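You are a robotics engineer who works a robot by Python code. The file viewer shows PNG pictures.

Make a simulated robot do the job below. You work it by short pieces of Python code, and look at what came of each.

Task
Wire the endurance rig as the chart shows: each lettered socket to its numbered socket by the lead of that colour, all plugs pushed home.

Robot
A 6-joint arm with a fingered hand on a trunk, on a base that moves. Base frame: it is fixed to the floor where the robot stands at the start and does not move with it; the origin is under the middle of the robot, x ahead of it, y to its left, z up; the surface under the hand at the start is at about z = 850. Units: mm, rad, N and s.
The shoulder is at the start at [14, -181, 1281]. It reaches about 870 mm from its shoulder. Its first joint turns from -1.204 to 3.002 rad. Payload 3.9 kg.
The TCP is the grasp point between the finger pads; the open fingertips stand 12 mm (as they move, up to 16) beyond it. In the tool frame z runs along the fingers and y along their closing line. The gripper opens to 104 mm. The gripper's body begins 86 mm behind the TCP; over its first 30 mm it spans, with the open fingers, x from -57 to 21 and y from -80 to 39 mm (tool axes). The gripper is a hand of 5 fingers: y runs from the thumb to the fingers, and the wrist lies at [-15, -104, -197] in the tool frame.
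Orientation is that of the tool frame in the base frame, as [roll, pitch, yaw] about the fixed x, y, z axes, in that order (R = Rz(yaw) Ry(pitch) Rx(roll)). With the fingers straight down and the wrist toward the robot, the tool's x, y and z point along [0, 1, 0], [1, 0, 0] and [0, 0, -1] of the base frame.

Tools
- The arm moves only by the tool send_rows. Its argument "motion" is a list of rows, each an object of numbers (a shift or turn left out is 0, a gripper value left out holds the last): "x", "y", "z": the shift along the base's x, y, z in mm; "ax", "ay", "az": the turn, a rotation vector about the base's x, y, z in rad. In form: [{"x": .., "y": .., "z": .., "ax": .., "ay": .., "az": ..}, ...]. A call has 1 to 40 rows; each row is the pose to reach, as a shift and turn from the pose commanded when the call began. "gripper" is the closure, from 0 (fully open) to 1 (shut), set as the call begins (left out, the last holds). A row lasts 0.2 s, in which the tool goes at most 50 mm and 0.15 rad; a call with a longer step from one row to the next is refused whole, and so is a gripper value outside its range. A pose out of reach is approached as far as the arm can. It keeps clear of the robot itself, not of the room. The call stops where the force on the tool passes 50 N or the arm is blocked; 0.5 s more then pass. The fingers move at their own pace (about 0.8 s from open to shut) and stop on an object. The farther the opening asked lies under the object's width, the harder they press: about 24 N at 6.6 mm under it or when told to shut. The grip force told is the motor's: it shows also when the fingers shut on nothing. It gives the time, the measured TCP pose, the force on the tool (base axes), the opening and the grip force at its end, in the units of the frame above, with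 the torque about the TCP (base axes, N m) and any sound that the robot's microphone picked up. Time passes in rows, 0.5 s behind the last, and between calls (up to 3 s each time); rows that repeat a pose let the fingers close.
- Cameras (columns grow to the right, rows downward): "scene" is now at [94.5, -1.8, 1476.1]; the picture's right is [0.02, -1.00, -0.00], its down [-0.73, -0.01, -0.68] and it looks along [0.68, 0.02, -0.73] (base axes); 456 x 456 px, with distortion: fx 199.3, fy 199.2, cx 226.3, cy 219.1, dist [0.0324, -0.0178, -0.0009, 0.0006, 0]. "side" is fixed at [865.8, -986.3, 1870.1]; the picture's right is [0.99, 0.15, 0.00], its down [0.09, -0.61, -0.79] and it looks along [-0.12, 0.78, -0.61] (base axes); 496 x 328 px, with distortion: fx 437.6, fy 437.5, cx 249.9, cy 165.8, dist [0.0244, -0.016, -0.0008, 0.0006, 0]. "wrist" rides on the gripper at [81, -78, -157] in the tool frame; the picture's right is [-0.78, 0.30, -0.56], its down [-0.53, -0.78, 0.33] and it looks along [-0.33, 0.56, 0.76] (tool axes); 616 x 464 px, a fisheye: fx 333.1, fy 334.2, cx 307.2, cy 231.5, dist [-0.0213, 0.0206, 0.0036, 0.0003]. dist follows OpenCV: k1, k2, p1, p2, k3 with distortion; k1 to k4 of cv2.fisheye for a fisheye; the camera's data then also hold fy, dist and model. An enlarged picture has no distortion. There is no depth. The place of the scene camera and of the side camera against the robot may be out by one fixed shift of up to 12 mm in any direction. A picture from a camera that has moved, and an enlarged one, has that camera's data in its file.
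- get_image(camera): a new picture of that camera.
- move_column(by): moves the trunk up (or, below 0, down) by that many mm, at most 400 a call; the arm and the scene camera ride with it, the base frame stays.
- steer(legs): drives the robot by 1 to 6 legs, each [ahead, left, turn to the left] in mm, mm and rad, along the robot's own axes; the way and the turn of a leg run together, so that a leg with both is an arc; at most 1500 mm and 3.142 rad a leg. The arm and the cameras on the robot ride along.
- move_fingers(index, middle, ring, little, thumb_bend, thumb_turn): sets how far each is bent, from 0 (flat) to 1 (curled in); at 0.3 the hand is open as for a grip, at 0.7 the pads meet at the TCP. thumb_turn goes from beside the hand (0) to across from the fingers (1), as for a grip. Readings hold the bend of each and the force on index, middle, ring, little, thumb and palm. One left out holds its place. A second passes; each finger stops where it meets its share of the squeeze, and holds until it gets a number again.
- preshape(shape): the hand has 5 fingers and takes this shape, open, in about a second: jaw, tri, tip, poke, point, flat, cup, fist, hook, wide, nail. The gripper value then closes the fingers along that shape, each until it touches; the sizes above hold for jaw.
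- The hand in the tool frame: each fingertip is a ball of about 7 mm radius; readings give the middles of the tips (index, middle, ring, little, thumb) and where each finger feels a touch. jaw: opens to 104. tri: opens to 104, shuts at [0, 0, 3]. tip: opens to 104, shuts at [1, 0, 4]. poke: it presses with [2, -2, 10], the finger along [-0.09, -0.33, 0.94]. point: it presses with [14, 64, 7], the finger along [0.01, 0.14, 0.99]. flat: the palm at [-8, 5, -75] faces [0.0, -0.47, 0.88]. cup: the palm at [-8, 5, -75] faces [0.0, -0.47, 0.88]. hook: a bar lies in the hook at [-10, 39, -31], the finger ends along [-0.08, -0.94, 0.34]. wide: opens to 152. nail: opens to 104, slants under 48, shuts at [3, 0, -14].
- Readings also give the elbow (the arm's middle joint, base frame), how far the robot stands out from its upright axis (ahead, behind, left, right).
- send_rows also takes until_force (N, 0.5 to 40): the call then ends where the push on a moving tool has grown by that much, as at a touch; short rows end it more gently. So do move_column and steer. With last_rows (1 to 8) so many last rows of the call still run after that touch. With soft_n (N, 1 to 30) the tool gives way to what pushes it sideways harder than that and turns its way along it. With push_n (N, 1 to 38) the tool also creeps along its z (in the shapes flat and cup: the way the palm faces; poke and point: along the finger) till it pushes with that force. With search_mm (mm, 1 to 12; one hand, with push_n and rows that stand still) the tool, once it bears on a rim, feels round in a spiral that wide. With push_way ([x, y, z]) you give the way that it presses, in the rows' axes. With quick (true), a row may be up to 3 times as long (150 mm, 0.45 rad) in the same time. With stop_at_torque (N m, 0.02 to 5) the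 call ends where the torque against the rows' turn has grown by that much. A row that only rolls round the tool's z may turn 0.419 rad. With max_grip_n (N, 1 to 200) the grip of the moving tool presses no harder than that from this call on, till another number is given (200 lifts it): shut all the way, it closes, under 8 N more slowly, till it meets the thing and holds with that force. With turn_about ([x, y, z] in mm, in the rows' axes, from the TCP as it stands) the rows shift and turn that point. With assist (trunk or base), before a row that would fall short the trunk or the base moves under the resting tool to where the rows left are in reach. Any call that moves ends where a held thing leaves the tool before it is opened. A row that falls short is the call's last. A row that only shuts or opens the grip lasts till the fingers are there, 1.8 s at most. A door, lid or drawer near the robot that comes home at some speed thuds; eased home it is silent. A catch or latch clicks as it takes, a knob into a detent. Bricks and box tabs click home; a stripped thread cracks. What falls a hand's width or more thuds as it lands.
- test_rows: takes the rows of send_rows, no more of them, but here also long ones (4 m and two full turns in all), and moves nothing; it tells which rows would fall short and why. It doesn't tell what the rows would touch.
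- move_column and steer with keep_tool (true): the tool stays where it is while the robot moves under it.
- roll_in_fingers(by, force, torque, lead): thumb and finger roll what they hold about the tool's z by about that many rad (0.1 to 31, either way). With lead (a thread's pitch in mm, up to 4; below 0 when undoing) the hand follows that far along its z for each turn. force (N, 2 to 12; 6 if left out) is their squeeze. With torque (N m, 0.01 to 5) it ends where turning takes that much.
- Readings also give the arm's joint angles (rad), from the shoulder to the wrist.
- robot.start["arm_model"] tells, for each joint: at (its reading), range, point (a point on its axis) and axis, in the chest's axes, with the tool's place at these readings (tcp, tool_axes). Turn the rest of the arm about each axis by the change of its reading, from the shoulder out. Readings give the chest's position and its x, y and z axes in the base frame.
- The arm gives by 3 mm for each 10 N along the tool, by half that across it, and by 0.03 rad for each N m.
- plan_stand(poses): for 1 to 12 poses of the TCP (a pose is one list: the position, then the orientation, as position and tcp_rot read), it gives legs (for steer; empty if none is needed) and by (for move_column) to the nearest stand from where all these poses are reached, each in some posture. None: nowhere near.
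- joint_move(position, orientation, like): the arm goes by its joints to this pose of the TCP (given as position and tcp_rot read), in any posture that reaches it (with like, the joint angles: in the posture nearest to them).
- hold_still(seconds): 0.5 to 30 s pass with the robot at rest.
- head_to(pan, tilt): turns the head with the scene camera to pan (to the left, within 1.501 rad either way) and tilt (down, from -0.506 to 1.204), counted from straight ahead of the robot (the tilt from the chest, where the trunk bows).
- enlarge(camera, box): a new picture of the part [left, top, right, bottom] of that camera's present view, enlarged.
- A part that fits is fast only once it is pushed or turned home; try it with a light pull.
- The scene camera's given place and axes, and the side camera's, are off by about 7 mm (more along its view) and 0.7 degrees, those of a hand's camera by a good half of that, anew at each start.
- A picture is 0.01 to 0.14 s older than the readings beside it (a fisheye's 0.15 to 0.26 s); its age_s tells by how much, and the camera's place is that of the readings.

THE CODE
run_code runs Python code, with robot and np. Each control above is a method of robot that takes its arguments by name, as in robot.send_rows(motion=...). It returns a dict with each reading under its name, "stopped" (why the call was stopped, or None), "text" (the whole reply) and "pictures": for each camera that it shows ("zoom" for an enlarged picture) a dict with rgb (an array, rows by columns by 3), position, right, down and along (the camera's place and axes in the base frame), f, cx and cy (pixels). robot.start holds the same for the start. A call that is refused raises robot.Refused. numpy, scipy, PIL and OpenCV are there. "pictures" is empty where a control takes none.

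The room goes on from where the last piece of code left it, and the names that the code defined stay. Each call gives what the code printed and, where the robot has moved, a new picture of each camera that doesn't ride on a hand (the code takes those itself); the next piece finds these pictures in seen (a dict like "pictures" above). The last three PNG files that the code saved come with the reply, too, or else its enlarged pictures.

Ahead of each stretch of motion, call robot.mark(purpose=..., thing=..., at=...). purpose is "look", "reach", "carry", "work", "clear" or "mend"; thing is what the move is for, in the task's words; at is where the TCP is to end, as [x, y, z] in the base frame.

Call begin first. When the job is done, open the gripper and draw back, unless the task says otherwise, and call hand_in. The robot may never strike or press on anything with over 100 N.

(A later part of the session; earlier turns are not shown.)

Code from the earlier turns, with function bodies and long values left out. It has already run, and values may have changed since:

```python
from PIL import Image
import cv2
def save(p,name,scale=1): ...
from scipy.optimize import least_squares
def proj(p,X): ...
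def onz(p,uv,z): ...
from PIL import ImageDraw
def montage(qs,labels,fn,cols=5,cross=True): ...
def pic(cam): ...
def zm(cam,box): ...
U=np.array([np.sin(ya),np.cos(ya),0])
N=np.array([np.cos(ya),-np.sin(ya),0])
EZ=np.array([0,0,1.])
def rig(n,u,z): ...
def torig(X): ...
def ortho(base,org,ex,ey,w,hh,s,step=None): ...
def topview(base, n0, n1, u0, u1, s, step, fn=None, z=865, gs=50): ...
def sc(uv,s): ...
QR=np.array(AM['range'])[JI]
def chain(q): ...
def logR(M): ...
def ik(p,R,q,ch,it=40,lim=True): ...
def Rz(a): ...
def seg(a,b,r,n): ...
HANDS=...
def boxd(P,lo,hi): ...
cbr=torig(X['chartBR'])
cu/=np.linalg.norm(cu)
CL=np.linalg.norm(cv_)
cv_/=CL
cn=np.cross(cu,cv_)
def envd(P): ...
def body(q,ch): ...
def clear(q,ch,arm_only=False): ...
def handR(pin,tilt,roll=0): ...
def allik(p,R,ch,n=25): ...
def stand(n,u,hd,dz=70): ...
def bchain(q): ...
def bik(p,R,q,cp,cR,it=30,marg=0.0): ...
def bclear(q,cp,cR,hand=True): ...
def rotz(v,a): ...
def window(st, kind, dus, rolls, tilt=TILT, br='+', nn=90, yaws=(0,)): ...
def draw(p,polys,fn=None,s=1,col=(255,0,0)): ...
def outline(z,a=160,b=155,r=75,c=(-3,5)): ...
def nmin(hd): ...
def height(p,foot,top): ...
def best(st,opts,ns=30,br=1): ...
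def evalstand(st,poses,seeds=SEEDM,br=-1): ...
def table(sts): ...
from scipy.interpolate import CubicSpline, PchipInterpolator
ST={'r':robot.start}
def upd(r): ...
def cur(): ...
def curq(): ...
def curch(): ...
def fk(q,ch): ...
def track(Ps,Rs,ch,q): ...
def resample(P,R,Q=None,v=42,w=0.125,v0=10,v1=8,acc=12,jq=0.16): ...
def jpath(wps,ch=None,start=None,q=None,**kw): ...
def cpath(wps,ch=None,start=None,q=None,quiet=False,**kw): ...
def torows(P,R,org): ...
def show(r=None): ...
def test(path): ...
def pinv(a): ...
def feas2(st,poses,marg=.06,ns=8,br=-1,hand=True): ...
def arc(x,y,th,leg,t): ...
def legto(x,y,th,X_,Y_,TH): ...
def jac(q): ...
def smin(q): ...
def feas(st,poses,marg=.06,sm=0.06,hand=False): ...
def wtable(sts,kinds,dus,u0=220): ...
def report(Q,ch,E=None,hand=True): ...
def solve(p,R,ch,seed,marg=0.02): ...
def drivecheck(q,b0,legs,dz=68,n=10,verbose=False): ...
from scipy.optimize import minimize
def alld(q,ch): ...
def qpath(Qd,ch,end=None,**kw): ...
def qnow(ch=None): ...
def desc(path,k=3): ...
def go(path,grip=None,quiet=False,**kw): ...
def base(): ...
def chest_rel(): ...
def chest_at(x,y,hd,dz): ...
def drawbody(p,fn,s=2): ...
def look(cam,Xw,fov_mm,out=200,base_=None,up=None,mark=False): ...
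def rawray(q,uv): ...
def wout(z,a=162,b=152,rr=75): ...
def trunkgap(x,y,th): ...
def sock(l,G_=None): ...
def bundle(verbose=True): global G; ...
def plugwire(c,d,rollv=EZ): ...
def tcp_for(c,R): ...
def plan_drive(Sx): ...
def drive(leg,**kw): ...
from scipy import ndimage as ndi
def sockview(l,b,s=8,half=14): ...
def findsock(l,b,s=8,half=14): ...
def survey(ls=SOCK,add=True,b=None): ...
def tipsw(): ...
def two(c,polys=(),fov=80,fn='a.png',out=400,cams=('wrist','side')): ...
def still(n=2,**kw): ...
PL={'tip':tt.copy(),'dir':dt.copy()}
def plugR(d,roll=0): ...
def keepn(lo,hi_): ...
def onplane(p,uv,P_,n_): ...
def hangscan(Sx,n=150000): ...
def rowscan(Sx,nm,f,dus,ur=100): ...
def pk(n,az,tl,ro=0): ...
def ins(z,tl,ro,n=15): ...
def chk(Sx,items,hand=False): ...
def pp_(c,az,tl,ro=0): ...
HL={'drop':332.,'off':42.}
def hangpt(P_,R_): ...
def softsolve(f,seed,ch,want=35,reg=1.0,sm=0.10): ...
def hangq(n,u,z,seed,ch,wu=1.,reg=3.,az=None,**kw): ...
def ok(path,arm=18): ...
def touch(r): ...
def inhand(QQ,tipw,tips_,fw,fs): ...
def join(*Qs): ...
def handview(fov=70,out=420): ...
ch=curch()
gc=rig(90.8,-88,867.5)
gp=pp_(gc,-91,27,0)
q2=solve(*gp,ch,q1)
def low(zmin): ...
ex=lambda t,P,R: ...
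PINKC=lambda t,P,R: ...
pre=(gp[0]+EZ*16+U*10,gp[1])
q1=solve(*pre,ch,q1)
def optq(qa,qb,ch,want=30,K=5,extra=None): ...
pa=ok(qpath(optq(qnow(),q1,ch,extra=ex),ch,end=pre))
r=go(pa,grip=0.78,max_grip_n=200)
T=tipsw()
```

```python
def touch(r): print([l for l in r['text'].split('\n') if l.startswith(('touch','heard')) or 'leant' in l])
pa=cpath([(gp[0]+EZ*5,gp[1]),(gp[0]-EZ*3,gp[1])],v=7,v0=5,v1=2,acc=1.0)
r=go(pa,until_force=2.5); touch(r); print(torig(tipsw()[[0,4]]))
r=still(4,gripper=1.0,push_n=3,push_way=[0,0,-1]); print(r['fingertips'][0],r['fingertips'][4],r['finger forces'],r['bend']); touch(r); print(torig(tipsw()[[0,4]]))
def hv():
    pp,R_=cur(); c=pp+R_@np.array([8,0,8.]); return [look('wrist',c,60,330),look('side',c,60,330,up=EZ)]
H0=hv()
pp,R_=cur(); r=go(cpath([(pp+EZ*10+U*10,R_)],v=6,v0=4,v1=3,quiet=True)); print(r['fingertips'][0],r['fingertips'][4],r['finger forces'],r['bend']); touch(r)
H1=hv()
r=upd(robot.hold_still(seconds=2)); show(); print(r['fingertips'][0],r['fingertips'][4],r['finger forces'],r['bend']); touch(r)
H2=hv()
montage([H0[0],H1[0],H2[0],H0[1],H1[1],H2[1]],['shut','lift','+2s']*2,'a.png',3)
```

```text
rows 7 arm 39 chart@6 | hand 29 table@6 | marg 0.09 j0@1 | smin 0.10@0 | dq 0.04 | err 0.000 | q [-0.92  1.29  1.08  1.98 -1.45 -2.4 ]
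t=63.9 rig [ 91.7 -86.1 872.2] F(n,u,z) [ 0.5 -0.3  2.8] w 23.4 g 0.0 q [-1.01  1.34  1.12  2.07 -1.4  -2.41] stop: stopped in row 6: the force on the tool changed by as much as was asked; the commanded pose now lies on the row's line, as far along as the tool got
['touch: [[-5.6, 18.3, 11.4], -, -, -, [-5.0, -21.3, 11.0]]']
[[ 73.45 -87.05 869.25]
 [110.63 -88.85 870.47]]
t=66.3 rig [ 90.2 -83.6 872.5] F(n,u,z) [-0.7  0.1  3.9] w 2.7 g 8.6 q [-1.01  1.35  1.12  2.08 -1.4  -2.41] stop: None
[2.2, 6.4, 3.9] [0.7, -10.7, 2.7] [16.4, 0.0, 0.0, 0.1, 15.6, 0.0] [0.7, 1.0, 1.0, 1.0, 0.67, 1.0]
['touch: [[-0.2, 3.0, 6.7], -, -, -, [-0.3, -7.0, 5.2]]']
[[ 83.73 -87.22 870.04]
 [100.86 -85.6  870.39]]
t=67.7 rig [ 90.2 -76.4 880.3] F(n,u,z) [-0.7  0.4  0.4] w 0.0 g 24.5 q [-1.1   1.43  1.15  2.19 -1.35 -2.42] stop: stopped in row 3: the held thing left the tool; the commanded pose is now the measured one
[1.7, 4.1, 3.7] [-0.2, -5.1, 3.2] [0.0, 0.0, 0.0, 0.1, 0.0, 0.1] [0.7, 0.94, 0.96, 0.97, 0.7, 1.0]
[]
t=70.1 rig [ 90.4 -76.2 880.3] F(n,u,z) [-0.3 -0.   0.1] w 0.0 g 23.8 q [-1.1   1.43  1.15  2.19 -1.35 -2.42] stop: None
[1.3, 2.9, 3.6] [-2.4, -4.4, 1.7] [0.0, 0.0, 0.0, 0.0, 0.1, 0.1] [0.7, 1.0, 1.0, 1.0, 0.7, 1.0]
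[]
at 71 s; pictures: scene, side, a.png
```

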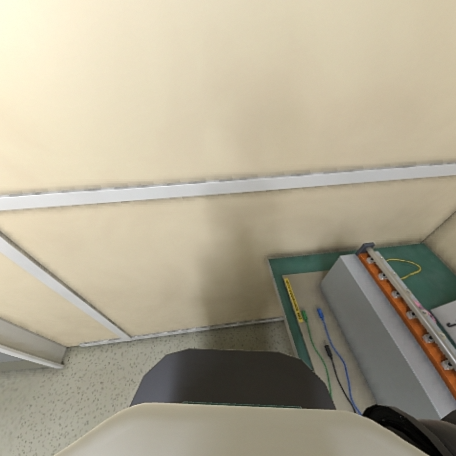

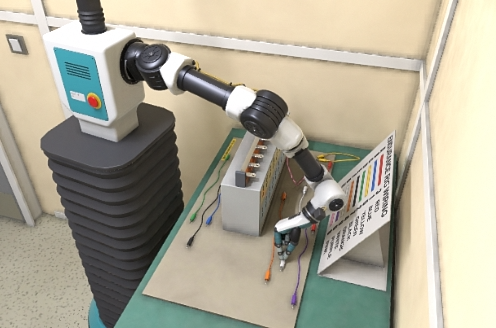

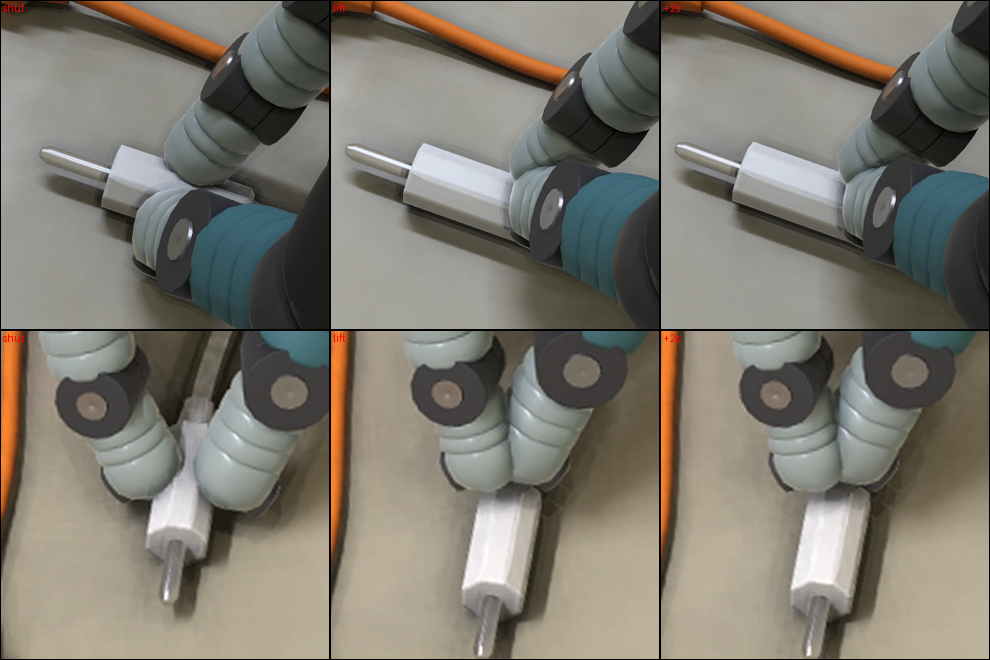

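```python
robot.mark(purpose='mend',thing='white lead',at=rig(90,-92,858).round(0).tolist())
r=upd(robot.preshape(shape='nail')); print(r['fingertips'],r['bend'])
r=still(3,gripper=0.78,max_grip_n=6); print(r['fingertips'],r['bend'])
pp,R_=cur(); T=tipsw(); print(torig(T))
two(pp+R_@np.array([0,0,-8.]),[t_ for t_ in T],110,'a.png',480);
```

```text
[[-1.1, 52.5, 4.4], [-9.4, -3.9, -47.6], [-25.5, -5.7, -57.7], [-36.9, -9.0, -64.5], [0.3, -52.8, 4.6]] [0.34, 0.94, 0.97, 0.99, 0.32, 0.98]
t=75.1 rig [ 89.9 -74.4 880.8] F(n,u,z) [-0.1 -0.1  0.3] w 22.5 g 0.0 q [-1.11  1.43  1.16  2.2  -1.34 -2.42] stop: None
[[3.2, 19.1, -13.8], [-9.2, -2.3, -48.6], [-25.5, -6.3, -55.3], [-36.6, -7.4, -62.3], [1.9, -18.7, -14.8]] [0.72, 0.93, 0.95, 0.97, 0.5, 1.0]
[[ 70.93 -70.7  894.64]
 [ 92.81 -44.15 919.92]
 [ 97.03 -26.64 918.48]
 [ 98.31 -13.59 919.67]
 [108.75 -69.59 894.76]]
at 75 s; pictures: scene, side, a.png
```

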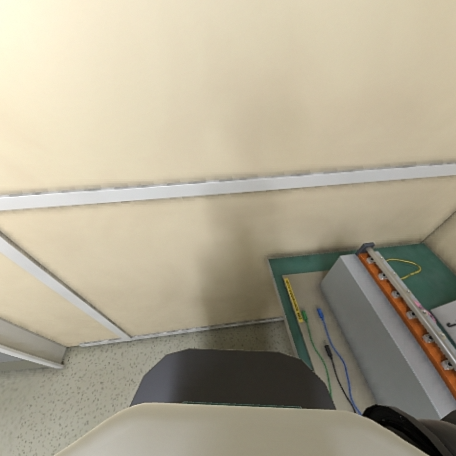

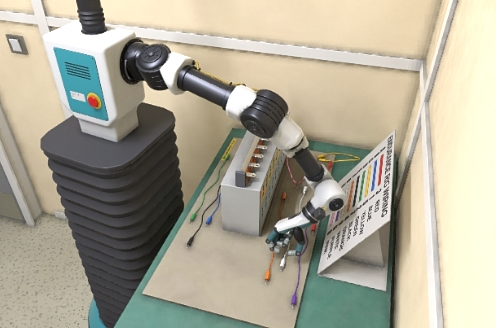

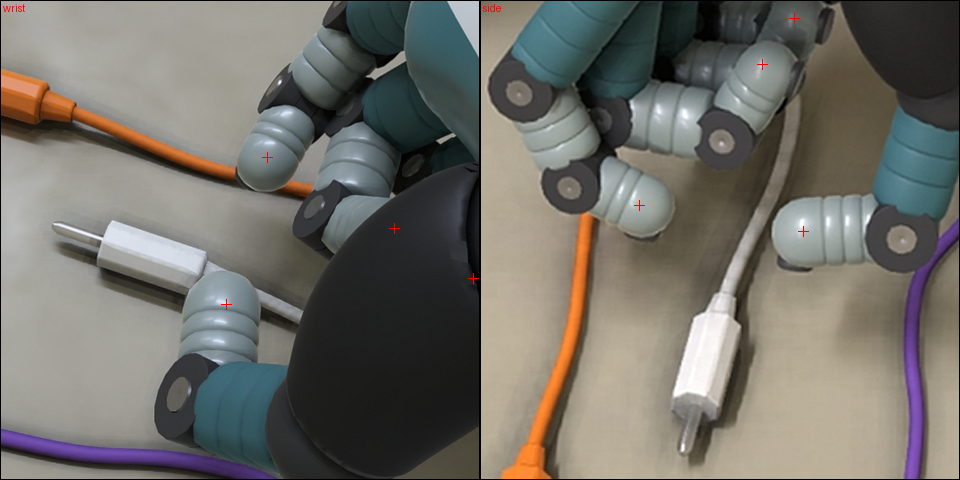

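```python
QQ=two(pp+R_@np.array([0,0,-8.]),[],110,'c.png',480)
def ontable(q,tip,rear,z=865.7):
    a,b=onz(q,tip,z),onz(q,rear,z); d=(a-b)/np.linalg.norm(a-b); az=np.degrees(np.arctan2(d@U,d@N))
    print('len %.1f'%np.linalg.norm(a-b),'centre',torig(a-27*d).round(1),'az %.1f'%az); return a-27*d,az
c,az=ontable(QQ[0],(52,227),(205,268)); ontable(QQ[1],(203,455),(241,315))
PIN=np.array([2.5,0,-14.3])
gc=c-pinv(az)*2+EZ*2.5; gp=pp_(gc,az,26,0); ch=curch(); print(torig(gp[0]))
pa=cpath([(gp[0]+EZ*12+U*2,gp[1]),(gp[0]+EZ*5,gp[1]),(gp[0]-EZ*4,gp[1])],v=8,v0=5,v1=2,acc=1.0)
r=go(ok(pa),until_force=2.5); touch(r); print(torig(tipsw()[[0,4]]),r['finger forces'])
H0=hv=None
def hv():
    pp,R_=cur(); c=pp+R_@(PIN+[6,0,4.]); return [look('wrist',c,70,330),look('side',c,70,330,up=EZ)]
H0=hv(); montage(H0,['down']*2,'c.png',2)
```

```text
len 39.8 centre [ 90.6 -89.2 865.7] az -86.5
len 42.9 centre [ 92.  -90.  865.7] az -90.3
[ 90.71 -91.19 854.25]
rows 9 arm 38 chart@8 | hand 12 table@8 | marg 0.11 j0@2 | smin 0.11@0 | dq 0.05 | err 0.000 | q [-0.85  1.22  1.08  1.84 -1.46 -2.42]
t=77.6 rig [ 89.4 -90.  853.6] F(n,u,z) [ 0.9 -0.   0.5] w 22.5 g 0.0 q [-0.94  1.27  1.12  1.93 -1.4  -2.43] stop: stopped in row 8: the force on the tool changed by as much as was asked; the commanded pose now lies on the row's line, as far along as the tool got
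['touch: [-, -, -, -, [-2.0, -21.6, -7.1]]']
[[ 70.08 -88.   867.36]
 [107.72 -84.22 867.81]] [0.0, 0.1, 0.0, 0.0, 1.2, 0.0]
at 78 s; pictures: scene, side, c.png
```

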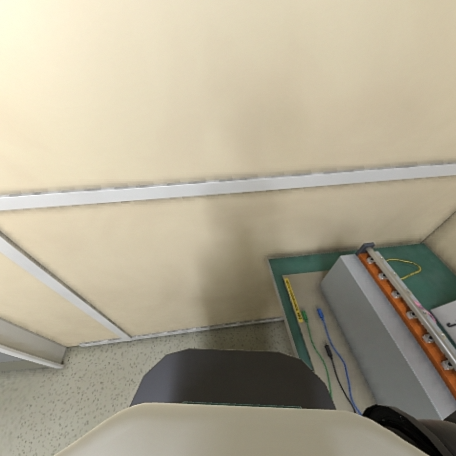

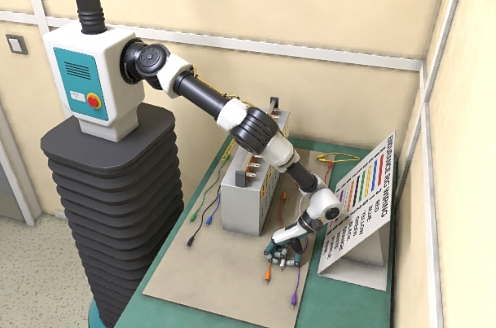

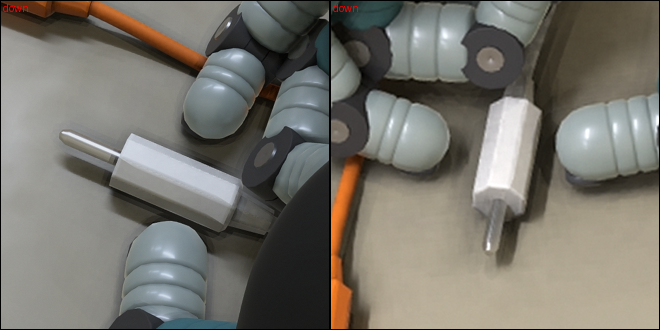

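```python
def fing(r): print('  tips',r['fingertips'][0],r['fingertips'][4],'f',r['finger forces'][0],r['finger forces'][4],[l for l in r['text'].split('\n') if l.startswith(('touch','heard')) or 'leant' in l])
r=still(4,gripper=1.0,max_grip_n=6,push_n=3,push_way=[0,0,-1]); fing(r); H0=hv()
pp,R_=cur(); r=go(cpath([(pp+EZ*10+U*8,R_)],v=6,v0=4,v1=3,quiet=True)); fing(r); H1=hv()
r=upd(robot.hold_still(seconds=2)); show(); fing(r); H2=hv()
montage([H0[0],H1[0],H2[0],H0[1],H1[1],H2[1]],['shut','lift','+2s']*2,'a.png',3)
```

```text
t=79.5 rig [ 89.1 -89.8 853.2] F(n,u,z) [-0.1  0.6  2.4] w 6.6 g 6.0 q [-0.93  1.26  1.12  1.92 -1.41 -2.43] stop: None
  tips [4.1, 10.3, -12.9] [3.4, -12.4, -16.1] f 5.0 5.0 ['touch: [[4.0, 5.2, -13.0], -, -, -, [2.8, -6.7, -13.4]]']
t=80.6 rig [ 90.3 -83.9 861. ] F(n,u,z) [-0.6 -0.3  0.6] w 6.2 g 6.7 q [-1.    1.33  1.16  2.01 -1.36 -2.42] stop: None
  tips [4.1, 9.3, -13.4] [3.4, -12.8, -15.5] f 5.3 5.1 ['touch: [[4.3, 4.4, -12.3], -, -, -, [2.5, -7.8, -14.5]]']
t=82.6 rig [ 90.2 -84.  861. ] F(n,u,z) [-0.2 -0.4  0.2] w 6.2 g 5.9 q [-1.    1.33  1.16  2.01 -1.37 -2.42] stop: None
  tips [4.1, 9.3, -13.4] [3.4, -12.8, -15.5] f 5.2 5.0 ['touch: [[4.3, 4.4, -13.0], -, -, -, [2.0, -7.2, -13.8]]']
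at 83 s; pictures: scene, side, a.png
```

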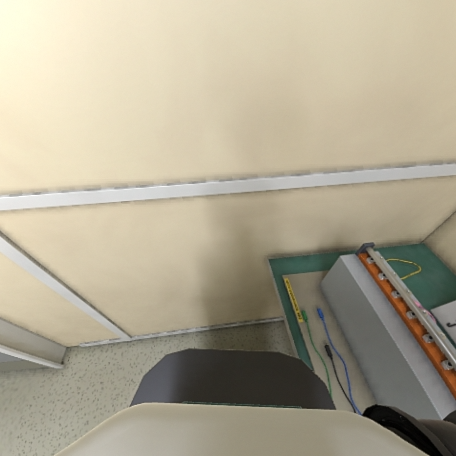

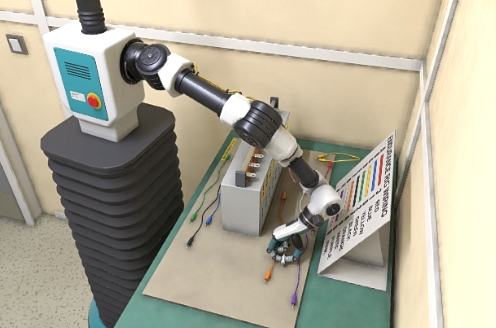

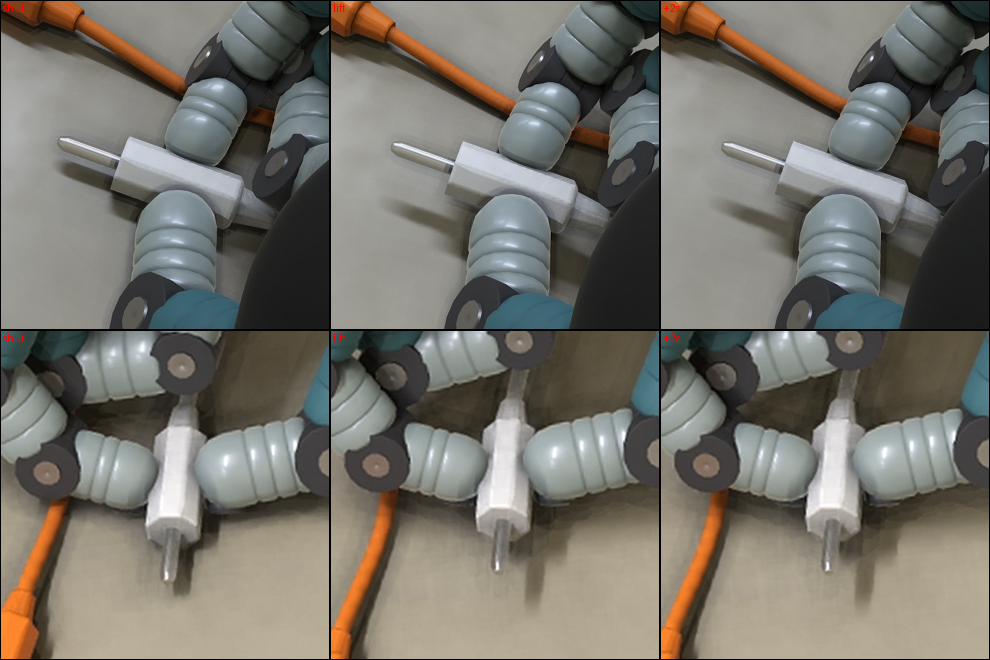

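```python
def shift(a,b,box=(45,125,150,200),s=330/70):
    g=lambda q:cv2.cvtColor(q['rgb'],cv2.COLOR_RGB2GRAY).astype(np.float32)
    A=g(a)[box[1]:box[3],box[0]:box[2]]; m=cv2.matchTemplate(g(b),A,cv2.TM_CCOEFF_NORMED); _,v,_,l=cv2.minMaxLoc(m)
    x,y=l; dx=.5*(m[y,x-1]-m[y,x+1])/(m[y,x-1]-2*m[y,x]+m[y,x+1]); dy=.5*(m[y-1,x]-m[y+1,x])/(m[y-1,x]-2*m[y,x]+m[y+1,x])
    return np.round([(x+dx-box[0])/s,(y+dy-box[1])/s,v],2)
print(shift(H1[0],H2[0]))
r=still(4,gripper=1.0,max_grip_n=16); fing(r); H3=hv(); print(shift(H2[0],H3[0]))
r=upd(robot.hold_still(seconds=3)); show(); fing(r); H4=hv(); print(shift(H3[0],H4[0]))
montage([H2[0],H3[0],H4[0],H2[1],H3[1],H4[1]],['6N','16N','+3s']*2,'a.png',3)
```

```text
[ 0.07 -0.01  0.99]
t=83.6 rig [ 90.2 -84.  861. ] F(n,u,z) [-0.6 -0.2 -0.4] w 5.0 g 7.0 q [-1.    1.33  1.16  2.01 -1.37 -2.42] stop: None
  tips [4.7, 8.3, -13.5] [2.0, -13.2, -15.3] f 7.4 7.2 ['touch: [[3.5, 4.7, -12.7], -, -, -, [2.0, -7.5, -13.5]]']
[-0.01  1.19  0.93]
t=86.6 rig [ 90.2 -84.  861. ] F(n,u,z) [-0.1  0.1 -0.3] w 5.0 g 7.2 q [-1.    1.33  1.16  2.01 -1.37 -2.42] stop: None
  tips [4.7, 8.3, -13.5] [2.0, -13.2, -15.3] f 7.4 7.1 ['touch: [[3.3, 4.4, -12.4], -, -, -, [1.6, -6.9, -14.3]]']
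[ 0.21 -0.04  0.98]
at 87 s; pictures: scene, side, a.png
```

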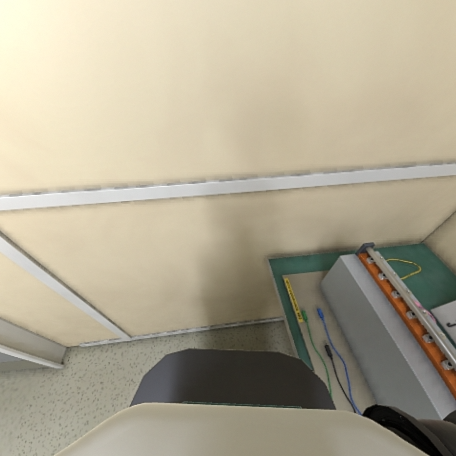

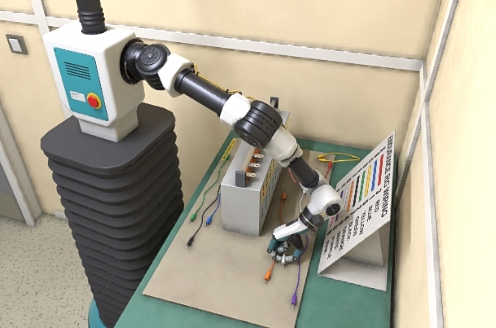

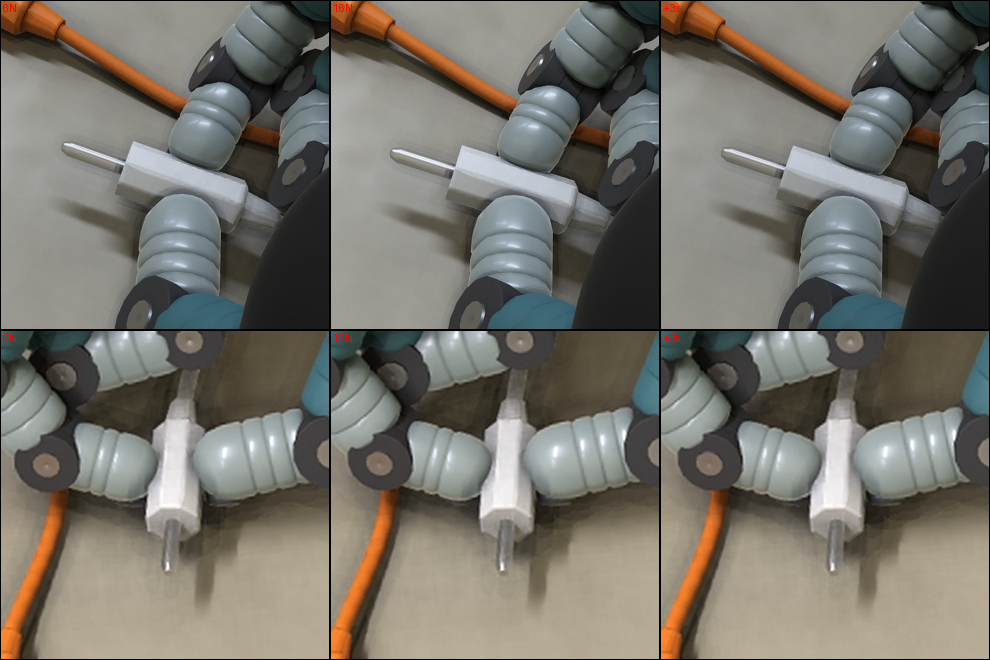

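```python
PDIR=np.array([np.cos(np.radians(26)),0,np.sin(np.radians(26))])
TIPS=[(np.array([3,12,-14.]),8),(np.array([2,-14,-14.]),9),(np.array([2,-36,-15.]),10),(np.array([3,29,-20.]),9),(np.array([3,43,-40.]),10),(np.array([0,-40,-40.]),11),(np.array([-27,15,-38.]),10),(np.array([-42,15,-45.]),10),(PIN+28*PDIR,3)]
TP=np.array([a for a,_ in TIPS]);TRr=np.array([r for _,r in TIPS])
pp,R_=cur(); QQ=two(pp+R_@(PIN+[8,0,4.]),[],64,'b.png',448)
ch=curch(); q=np.array([.3,1.4,1.4,2.1,-1.8,.5]); qh=hangq(85,345,880,q,ch,wu=.7,az=175)
up=(pp+EZ*14+U*22,R_); qu=solve(*up,ch,curq()); print(qu)
far=lambda t,P,R:(np.maximum(np.interp(P[...,2],[1080,1200],[95,25])-P[...,0],0)**2).sum(1)/500
Qa=optq(qu,qh,ch,extra=lambda t,P,R:far(t,P,R)+(np.maximum(875-P[...,2],0)**2).sum(1)/50)
Qj=join(qnow()[None],Qa); pa=qpath(Qj,ch); desc(pa)
```

```text
hang [ 85. 345. 880.] tcp [  19.  344. 1215.] az 174 el 16 [ 0.35  1.44  1.47  2.08 -1.87  0.33] (148, 'bar', 2) [0.11]
[-1.04  1.4   1.19  2.08 -1.35 -2.4 ]
rows 21 arm 44 chart@0 | hand 23 table@0 | marg 0.10 j4@14 | smin 0.09@6 | dq 0.16 | err 0.000 | q [ 0.35  1.44  1.47  2.08 -1.87  0.33]
   0 [ 90. -84. 861.] pin az -87 el -1
   3 [ 96. -25. 894.] pin az -94 el 3
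   6 [ 99.  60. 945.] pin az -112 el 11
   9 [  97.  140. 1001.] pin az -131 el 15
   12 [  95.  215. 1066.] pin az -150 el 15
   15 [  68.  278. 1130.] pin az -166 el 16
   18 [  31.  329. 1193.] pin az 179 el 16
   20 [  19.  344. 1215.] pin az 174 el 15
at 87 s; pictures: b.png
```

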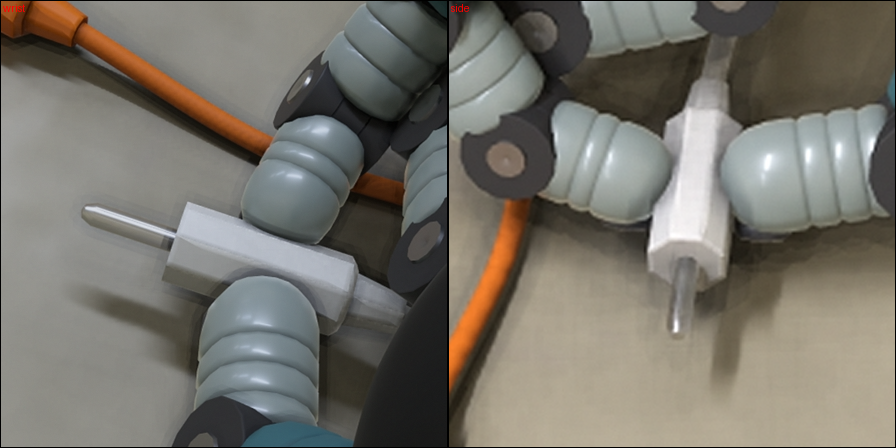

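```python
PL['tip'],PL['dir']=inhand(QQ,(82,210),(229,336),(175,243),(238,262))
robot.mark(purpose='carry',thing='white lead',at=(sock('9')+N*8).round(0).tolist())
k=np.argmin(np.abs(fk(Qj,ch)[0][:,2]-1090)); r=go(ok(qpath(Qj[:k+1],ch))); fing(r)
def wv(out=448,fov=64):
    pp,R_=cur(); return look('wrist',pp+R_@(PIN+[8,0,4.]),fov,out)
def wire(q):
    pp,R_=cur(); return np.array(draw(q,plugwire(pp+R_@(PL['tip']-27*PL['dir']),R_@PL['dir'])))
def plugwire(c,d,rollv=EZ):
    d=np.array(d,float)/np.linalg.norm(d); a=np.cross(d,rollv); a/=np.linalg.norm(a); b=np.cross(a,d)
    ring=lambda s,r_:np.array([c+d*s+r_*(np.cos(t)*a+np.sin(t)*b) for t in np.radians(np.arange(22.5,400,45))])
    return [ring(13,6.5),ring(-13,6.5),np.array([c+d*13,c+d*27])]
q=wv(); Image.fromarray(wire(q)).save('a.png'); save(zm('side',[255,90,345,220]),'b.png',1.4)
```

```text
tip [27.35 -4.09 -0.36] [0.7, 0.7] face [14.35 -3.53 -5.95] [0.8, 0.8] len 14.2 dir [ 0.92 -0.04  0.39] tilt 23.3 axis at pinch [  1.21  -2.97 -11.59] from face 14.3
rows 16 arm 44 chart@0 | hand 23 table@0 | marg 0.10 j4@15 | smin 0.09@6 | dq 0.15 | err 0.000 | q [ 0.04  1.42  1.19  2.01 -1.9  -0.58]
t=90.8 rig [  89.   242.  1090.2] F(n,u,z) [ 0.6  0.3 -0.6] w 5.0 g 8.5 q [-0.02  1.46  1.2   2.07 -1.86 -0.59] stop: None
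  tips [4.3, 8.1, -14.5] [2.0, -13.2, -15.3] f 7.7 7.6 ['touch: [[2.6, 3.4, -13.2], -, -, -, [1.8, -6.6, -13.1]]']
at 91 s; pictures: scene, side, a.png, b.png
```

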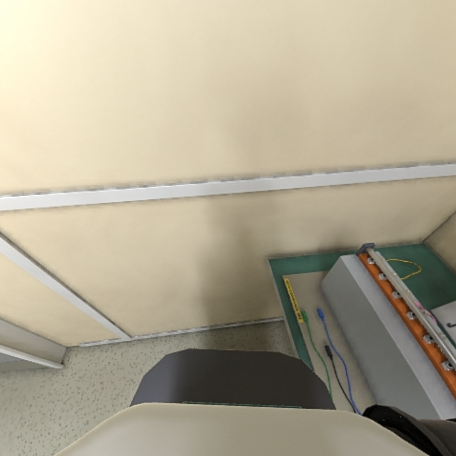

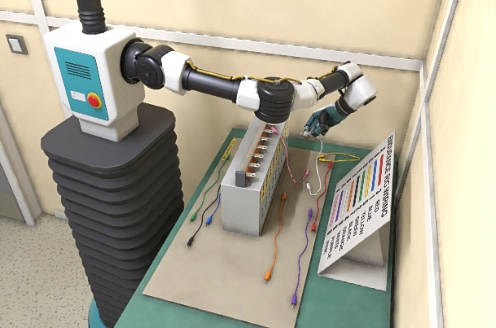

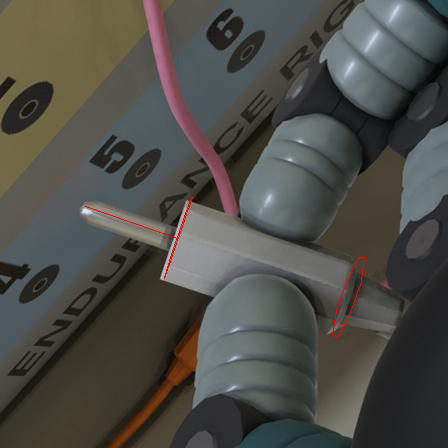

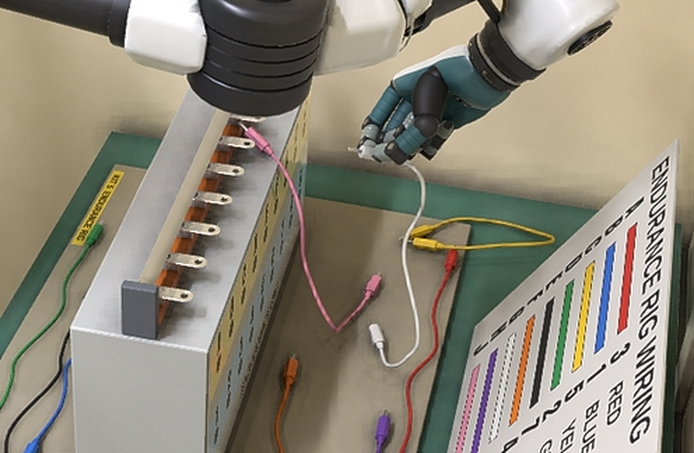

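```python
Qr=Qj[k:]; Qr=Qr+(qnow()-Qr[0])*np.linspace(1,0,len(Qr))[:,None]
r=go(ok(qpath(Qr,ch))); fing(r)
if not r['stopped']:
    r=drive(plan_drive((-499,162,80.3))); fing(r)
q=wv(); Image.fromarray(wire(q)).save('a.png'); p=zm('side',[265,60,355,200]); save(p,'b.png',1.4)
pp,R_=cur(); H,_=hangpt(pp[None],R_[None]); print(H); draw(p,[rig(*H[0])],'b.png',1.4)
```

```text
rows 9 arm 95 wall@0 | hand 95 wall@0 | marg 0.08 j4@1 | smin 0.11@8 | dq 0.16 | err 0.000 | q [ 0.35  1.44  1.47  2.08 -1.87  0.33]
t=92.9 rig [  18.6  342.5 1215.4] F(n,u,z) [-0.2 -0.4  0.3] w 5.0 g 9.2 q [ 0.26  1.54  1.49  2.17 -1.78  0.29] stop: None
  tips [4.3, 8.1, -14.5] [1.9, -11.8, -14.4] f 8.3 7.9 ['touch: [[3.7, 3.8, -12.3], -, -, -, [2.3, -7.5, -12.5]]']
leg [50.143, 5.73, 0.0] gaps [13, 13, 13, 12, 12, 12, 12] ((142, 'wall', 5, np.float64(1.0)), 12, 158)
t=94.8 rig [  21.3  395.  1214.7] F(n,u,z) [ 0.3 -0.2 -0.2] w 5.0 g 9.3 q [ 0.26  1.54  1.49  2.17 -1.78  0.29] stop: None
stand [-501.  167.] 80.2 gap [ 14. 153.]
  tips [4.3, 8.1, -14.5] [1.9, -11.8, -14.4] f 8.4 8.0 ['touch: [[2.6, 4.1, -12.7], -, -, -, [2.0, -6.8, -13.2]]']
[[ 87.48 395.79 879.61]]
at 97 s; pictures: scene, side, a.png, b.png
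```

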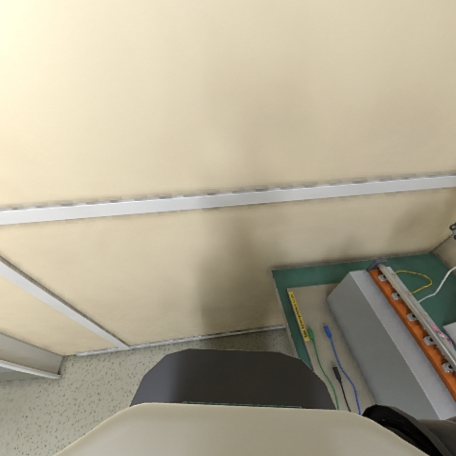

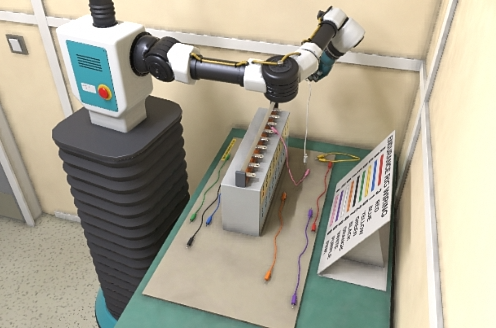

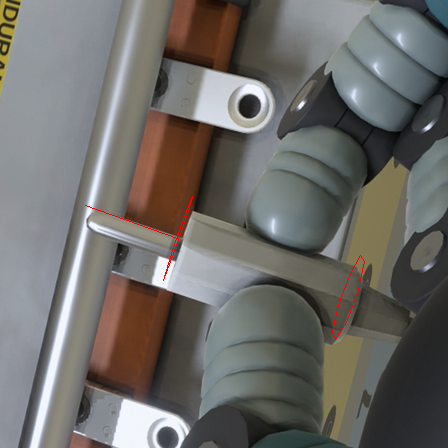

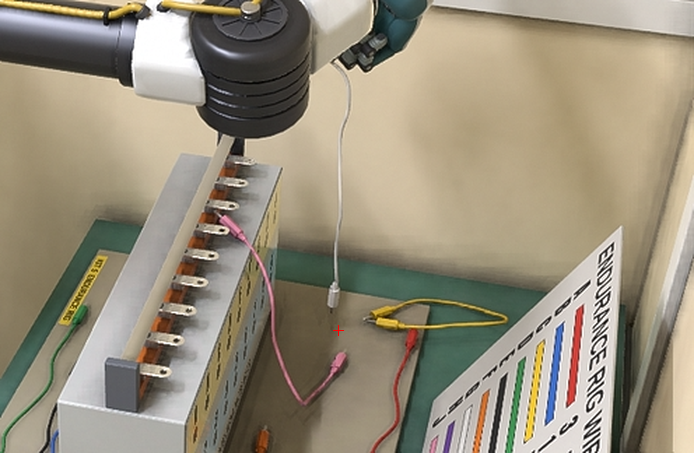

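```python
LOG=[]
def upd(r):
    if 'position' in r: ST['r']=r; LOG.append({k:r[k] for k in ('position','tcp_rot','joint angles','chest position','chest axes','elbow')})
    return r
def rawch():
    r=ST['r']; A=np.array(r['chest axes']).T; u_,_,v_=np.linalg.svd(A); return np.array(r['chest position'],float),u_@v_
def curch():
    cp,cR=rawch(); return cp+(cur()[0]-fk(curq(),(cp,cR))[0][0]),cR
print('fk offset',np.array([N,U,EZ])@(curch()[0]-rawch()[0]),smin(curq()))
ch=curch(); print(qnow(),smin(qnow()))
QQ=two(rig(75,400,915),[],110,'a.png',400,cams=('side',))
Xt=onplane(p,sc((331,314),1.4),rig(0,396,0),U); print(torig(Xt))
for uv in ((348,110),(340,190),(336,283)): print(torig(onplane(p,sc(uv,1.4),rig(0,396,0),U)))
```

```text
fk offset [ 4.42 -0.43 -2.  ] [0.07]
[ 0.26  1.53  1.49  2.17 -1.78  0.29] [0.07]
[ 76.63 396.   901.19]
[  72.71  396.   1161.93]
[  72.73  396.   1065.76]
[ 78.67 396.   944.89]
at 101 s; pictures: a.png
```

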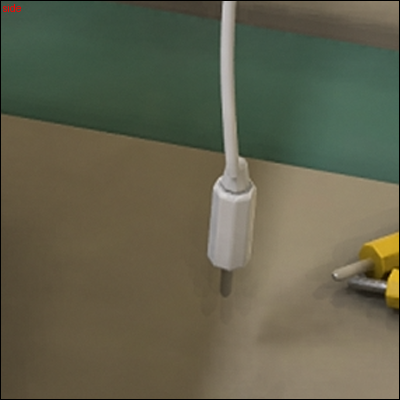

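```python
HL.update(drop=317.,off=34.)
HANDS[-2]=(np.array([85,-85,-166.]),21); HP=np.array([a for a,_ in HANDS]); HR=np.array([r_ for _,r_ in HANDS])
def envd(P):
    Q=torig(P); Cq=np.c_[(Q-cbr)@cu,(Q-cbr)@cv_,(Q-cbr)@cn]
    return {'rig':boxd(Q,[-121,-2,850],[1,457,1050]),'bar':np.minimum(boxd(Q,[-76,-2,1040],[-43,457,1102]),boxd(Q,[-60,28,1040],[-22,429,1076])),
      'chart':boxd(Cq,[0,0,0],[420,CL,40]),'table':boxd(Q,[-287,-460,810],[420,600,859]),'wall':np.minimum(640-0.118*P[:,0]-P[:,1],385-Q[:,0])}
def inspose(l,gap,roll=0,pitch=0,off=(0,0)):
    d=-N*np.cos(np.radians(pitch))+EZ*np.sin(np.radians(pitch)); R=plugR(d,roll)
    return (sock(l)+N*gap+U*off[0]+EZ*off[1]-R@PL['tip'],R)
def insopts(l,rolls=(-20,-10,0,10,20,30),pitch=0):
    ch=curch()
    for ro in rolls:
        ps=[inspose(l,g_,ro,pitch) for g_ in (15,-14)]; c,q=feas(ch,ps,sm=0.0); c2,_=feas(ch,ps,sm=0.0,hand=True)
        print('roll',ro,'arm',c.round(0),'hand',c2.round(0),'smin',smin(q).round(2),'marg',np.minimum(q-QR[:,0],QR[:,1]-q).min(1).round(2))
insopts('9',pitch=-2)
def layq(u,n0=52,az=178,wu=.7):
    ch=curch(); q=qnow(); QH=[]
    for n,z in ((n0-10,882),(n0+4,850),(n0+55,795),(n0+95,715)): q=hangq(n,u,z,q,ch,wu=wu,az=az); QH.append(q)
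    return QH
QH=layq(396)
```

```text
roll -20 arm [-99. -99.] hand [-99. -99.] smin [0.16 0.13] marg [0.06 0.06]
roll -10 arm [62. 33.] hand [12. -8.] smin [0.13 0.09] marg [0.33 0.19]
roll 0 arm [61. 32.] hand [24.  1.] smin [0.14 0.09] marg [0.7  0.58]
roll 10 arm [58. 32.] hand [30. 11.] smin [0.18 0.16] marg [0.85 0.75]
roll 20 arm [13. 20.] hand [13. 12.] smin [0.22 0.21] marg [0.83 0.86]
roll 30 arm [-21. -21.] hand [-21. -21.] smin [0.25 0.25] marg [0.52 0.55]
hang [ 42. 396. 882.] tcp [ -15.  389. 1207.] az 178 el 21 [ 0.25  1.49  1.55  2.24 -1.83  0.32] (117, 'bar', 5) [0.1]
hang [ 56. 396. 850.] tcp [  -2.  390. 1175.] az 178 el 21 [ 0.21  1.45  1.51  2.17 -1.81  0.26] (104, 'bar', 5) [0.11]
hang [107. 396. 795.] tcp [  48.  392. 1112.] az 177 el 13 [ 0.15  1.39  1.4   1.97 -1.71  0.07] (105, 'rig', 5) [0.12]
hang [147. 396. 715.] tcp [  89.  393. 1025.] az 177 el 6 [ 0.09  1.27  1.3   1.77 -1.53 -0.13] (80, 'bar', 2) [0.14]
at 101 s; pictures: none, as the robot has not moved
```

```python
def spl(Qs):
    Qs=np.array(Qs); s=np.r_[0,np.cumsum(np.linalg.norm(np.diff(Qs,axis=0),axis=1)**.7+1e-9)]
    return PchipInterpolator(s,Qs)(np.linspace(0,s[-1],200))
ch=curch(); pre=inspose('9',15,12,-3); qa=solve(*inspose('9',50,12,-3,(0,15)),ch,QH[-1]); qb=solve(*pre,ch,qa)
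pa=qpath(spl([qnow()]+QH+[qa,qb]),ch,end=pre,v=22,acc=4,v0=6,v1=5); desc(pa)
r=go(ok(pa)); fing(r); print(cur()[0]-pre[0],curch()[0]-rawch()[0])
save(zm('side',[265,110,355,200]),'a.png',1.6); save(pic('wrist'),'b.png',1.2)
QQ=two(sock('9')+N*14,[],56,'c.png',448)
```

```text
rows 23 arm 52 bar@20 | hand 28 bar@22 | marg 0.18 j4@3 | smin 0.07@0 | dq 0.12 | err 0.000 | q [-0.28  1.21  1.59  1.62 -0.9  -0.15]
   0 [  21.  395. 1215.] pin az 174 el 15
   3 [ -12.  390. 1211.] pin az 178 el 20
   6 [  10.  390. 1158.] pin az 178 el 18
   9 [  50.  392. 1109.] pin az 178 el 12
   12 [  80.  391. 1053.] pin az 177 el 7
   15 [ 92. 403. 992.] pin az 178 el 1
   18 [ 82. 421. 933.] pin az 178 el -6
   21 [ 48. 421. 911.] pin az 179 el -7
   22 [ 42. 421. 909.] pin az 179 el -7
t=109.8 rig [ 40.8 419.4 909.7] F(n,u,z) [ 0.3  0.  -0.1] w 5.4 g 7.2 q [-0.29  1.21  1.59  1.61 -0.89 -0.15] stop: None
  tips [5.1, 10.1, -12.6] [1.9, -11.8, -14.4] f 7.1 6.8 ['touch: [[3.2, 4.2, -12.3], -, -, -, [1.8, -7.2, -13.1]]']
[-1.05 -1.55  0.51] [ 0.98 -0.9  -2.86]
at 110 s; pictures: scene, side, a.png, b.png, c.png
```

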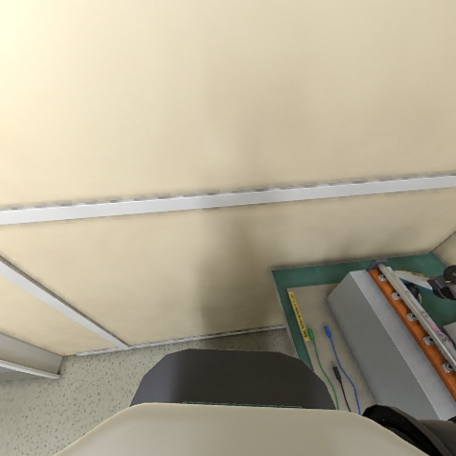

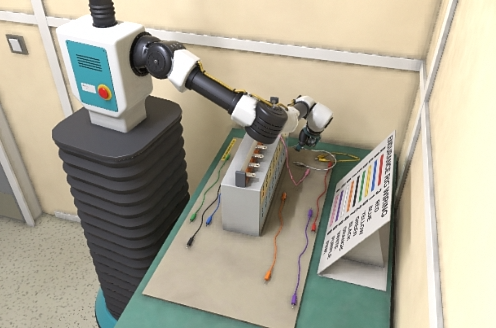

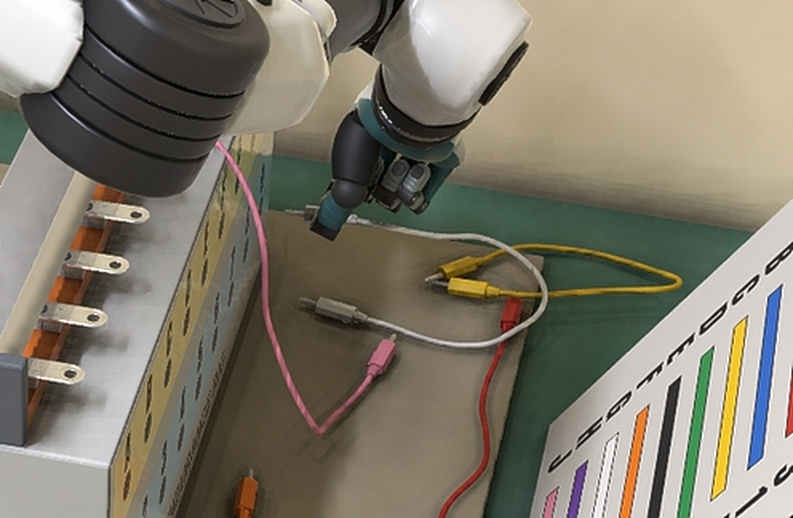

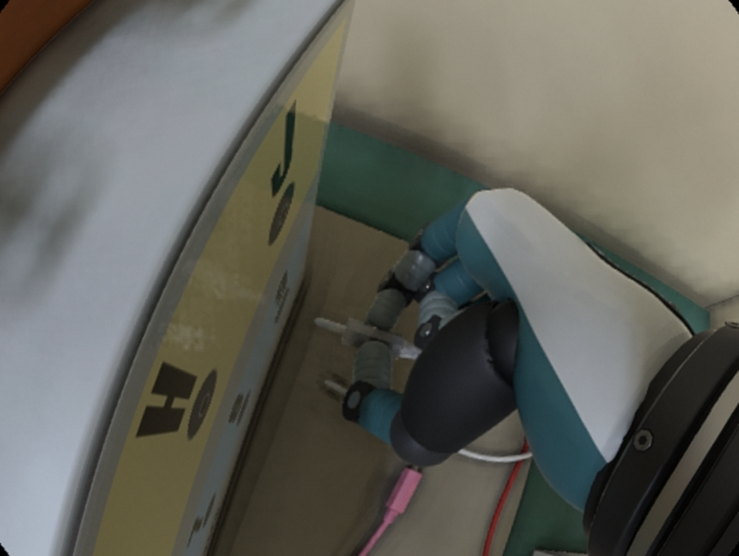

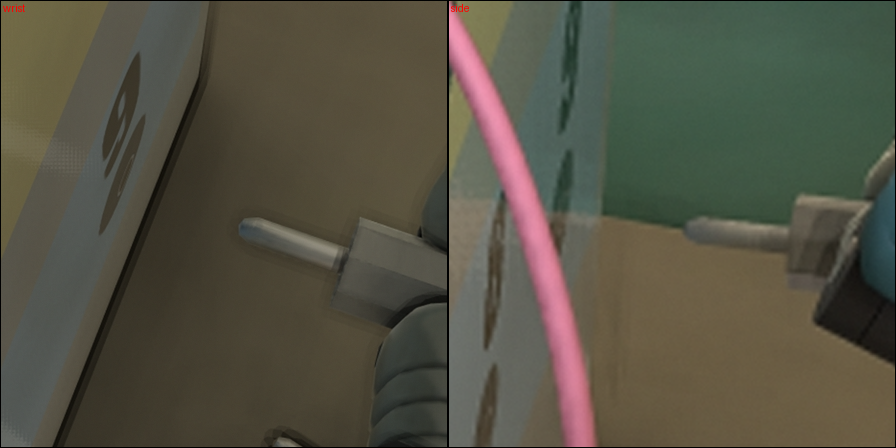

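```python
def stretch(im):
    im=im.astype(float); lo,hi_=np.percentile(im,0.5),np.percentile(im,99.7); return np.clip((im-lo)/(hi_-lo)*255,0,255).astype(np.uint8)
SC=10.
def alview(l,cam):
    pp,R_=cur(); tip=pp+R_@PL['tip']; b=pic(cam); c=(sock(l)+tip)/2+N*6; d=c-b['position']; d/=np.linalg.norm(d)
    up=np.cross(N,d); up*=np.sign(np.cross(d,up)@N); q=look(cam,c,52,520,b,up=up); q['rgb']=stretch(q['rgb'][130:390]); q['cy']-=130; return q
def fitdisc(q,l):
    g_=ndi.gaussian_filter(q['rgb'].astype(float).mean(2),1.2); an=np.linspace(0,2*np.pi,60,endpoint=False); c=sock(l)
    circ=lambda r_:proj(q,c+r_*(np.cos(an)[:,None]*U+np.sin(an)[:,None]*EZ))
    a,b=circ(7.1),circ(9.2); best=(-1e9,)
    for step,rg,c0 in ((2,36,(0,0)),(.4,3,None)):
        c0=c0 or best[1]; gx,gy=np.meshgrid(np.arange(-rg,rg+.1,step)+c0[0],np.arange(-rg,rg+.1,step)+c0[1]); gx,gy=gx.ravel(),gy.ravel()
        f=lambda P_:ndi.map_coordinates(g_,[P_[None,:,1]+gy[:,None],P_[None,:,0]+gx[:,None]],order=1,mode='nearest')
        w_=0.3+np.abs((circ(8)-proj(q,c))[:,1])/80
        s=(np.clip(f(b)-f(a),-10,35)*w_).mean(1); i=s.argmax(); best=(s[i],(gx[i],gy[i]))
    return proj(q,c)+best[1],circ(8.1)+best[1],best[0]
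def fitpin(q):
    pp,R_=cur(); tip=pp+R_@PL['tip']; d=R_@PL['dir']; t0=proj(q,tip); f0=proj(q,tip-14*d); L=np.linalg.norm(f0-t0); a0=np.arctan2(*(f0-t0)[::-1]); s=q['f']/((tip-q['position'])@q['along'])
    im=ndi.gaussian_filter(q['rgb'].astype(float),(1.0,1.0,0)); gy,gx=np.gradient(im,axis=(0,1))
    k=L/14; pts=[(x*k,sg*2.0*s,0,sg,1) for x in np.linspace(3,12,12) for sg in (1,-1)]+[(0.15*k,y*s,1,0,1.5) for y in (-.5,0,.5)]+[(1.0*k,sg*1.45*s,-.5,sg*.87,1.5) for sg in (1,-1)]
    pts=np.array(pts); best=(-1,(0,0,0))
    for st,rg,ra in ((1.5,33,np.radians([-6,-3,0,3,6])),(.4,2.4,np.radians(np.arange(-2,2.1,.5)))):
        x0,y0,r0=best[1]; X_,Y_,A_=[v.ravel() for v in np.meshgrid(np.arange(-rg,rg+.1,st)+x0,np.arange(-rg,rg+.1,st)+y0,ra+r0)]
        ca,sa=np.cos(a0+A_)[:,None],np.sin(a0+A_)[:,None]; px=t0[0]+X_[:,None]+pts[:,0]*ca-pts[:,1]*sa; py=t0[1]+Y_[:,None]+pts[:,0]*sa+pts[:,1]*ca
        nx=pts[:,2]*ca-pts[:,3]*sa; ny=pts[:,2]*sa+pts[:,3]*ca
        m=np.sqrt(sum((ndi.map_coordinates(gx[...,c],[py,px],order=1,mode='nearest')*nx+ndi.map_coordinates(gy[...,c],[py,px],order=1,mode='nearest')*ny)**2 for c in range(3)))
        sc_=(np.sqrt(m)*pts[:,4]).mean(1); i=sc_.argmax(); best=(sc_[i],(X_[i],Y_[i],A_[i]))
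    x,y,a=best[1]; t=t0+[x,y]; e=np.array([np.cos(a0+a),np.sin(a0+a)]); nn=np.array([-e[1],e[0]])
    outl=np.array([t+e*L+nn*2*s,t+e*2.2*k+nn*2*s,t+nn*.9*s,t-nn*.9*s,t+e*2.2*k-nn*2*s,t+e*L-nn*2*s])
    return t,t+e*L,outl,best[0]
AL={}
def measure(l,cams=('wrist','side'),fn='a.png'):
    ims=[]
    for cam in cams:
        q=alview(l,cam); c,circ,s1=fitdisc(q,l); t,f,outl,s2=fitpin(q); AL[cam]=dict(q=q,c=c,t=t,f=f)
        im=Image.fromarray(q['rgb']); d=ImageDraw.Draw(im)
        for p_ in circ[::2]: d.point(tuple(p_),fill=(255,0,0)); d.point((p_[0]+1,p_[1]),fill=(255,0,0))
        d.line([c[0]-3,c[1],c[0]+3,c[1]],fill=(0,255,0))
        for a,b in zip(outl[:-1],outl[1:]):
            for w_ in np.linspace(0,1,max(2,int(np.linalg.norm(a-b)/6))): d.point(tuple(a+(b-a)*w_),fill=(255,0,0))
        d.text((3,2),cam,fill=(255,0,0)); ims.append(np.array(im)); print(cam,'disc',c.round(1),'%.0f'%s1,'tip',t.round(1),'base',f.round(1),'%.1f'%s2)
    Image.fromarray(np.hstack(ims)).save(fn); return relpos(l,cams)
def relpos(l,cams=('wrist','side')):
    pp,R_=cur(); tip=pp+R_@PL['tip']; out=[]
    for key,X0_ in (('t',tip),('f',tip-14*R_@PL['dir'])):
        def rs(v): return np.concatenate([((proj(AL[c]['q'],v)-proj(AL[c]['q'],sock(l)))-(AL[c][key]-AL[c]['c']))/SC*[.4,1] for c in cams]+[(v-X0_)*0.04])
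        so=least_squares(rs,X0_); out.append(so.x)
        if key=='t': res_=so.fun[:-3]
    rel=np.array([N,U,EZ])@(out[0]-sock(l)); d=(out[0]-out[1])/np.linalg.norm(out[0]-out[1]); dr=np.array([N,U,EZ])@d
    print('tip rel socket (n,u,z)',rel.round(2),'res',res_.round(2),'model says',(np.array([N,U,EZ])@(tip-sock(l))).round(2),'pin yaw %.1f pitch %.1f'%(np.degrees(np.arcsin(dr[1])),np.degrees(np.arcsin(dr[2]))))
    return rel,d
rel,dd=measure('9')
```

```text
wrist disc [129.3 112.5] 32 tip [286.4 118.2] base [427.2 117.9] 4.8
side disc [129.9 127.3] 22 tip [288.4 128.5] base [427.1 128.1] 3.1
tip rel socket (n,u,z) [15.91 -0.66  0.31] res [ 0.06 -0.   -0.06  0.  ] model says [14.06 -1.67  0.37] pin yaw -0.1 pitch -0.1
at 110 s; pictures: a.png
```

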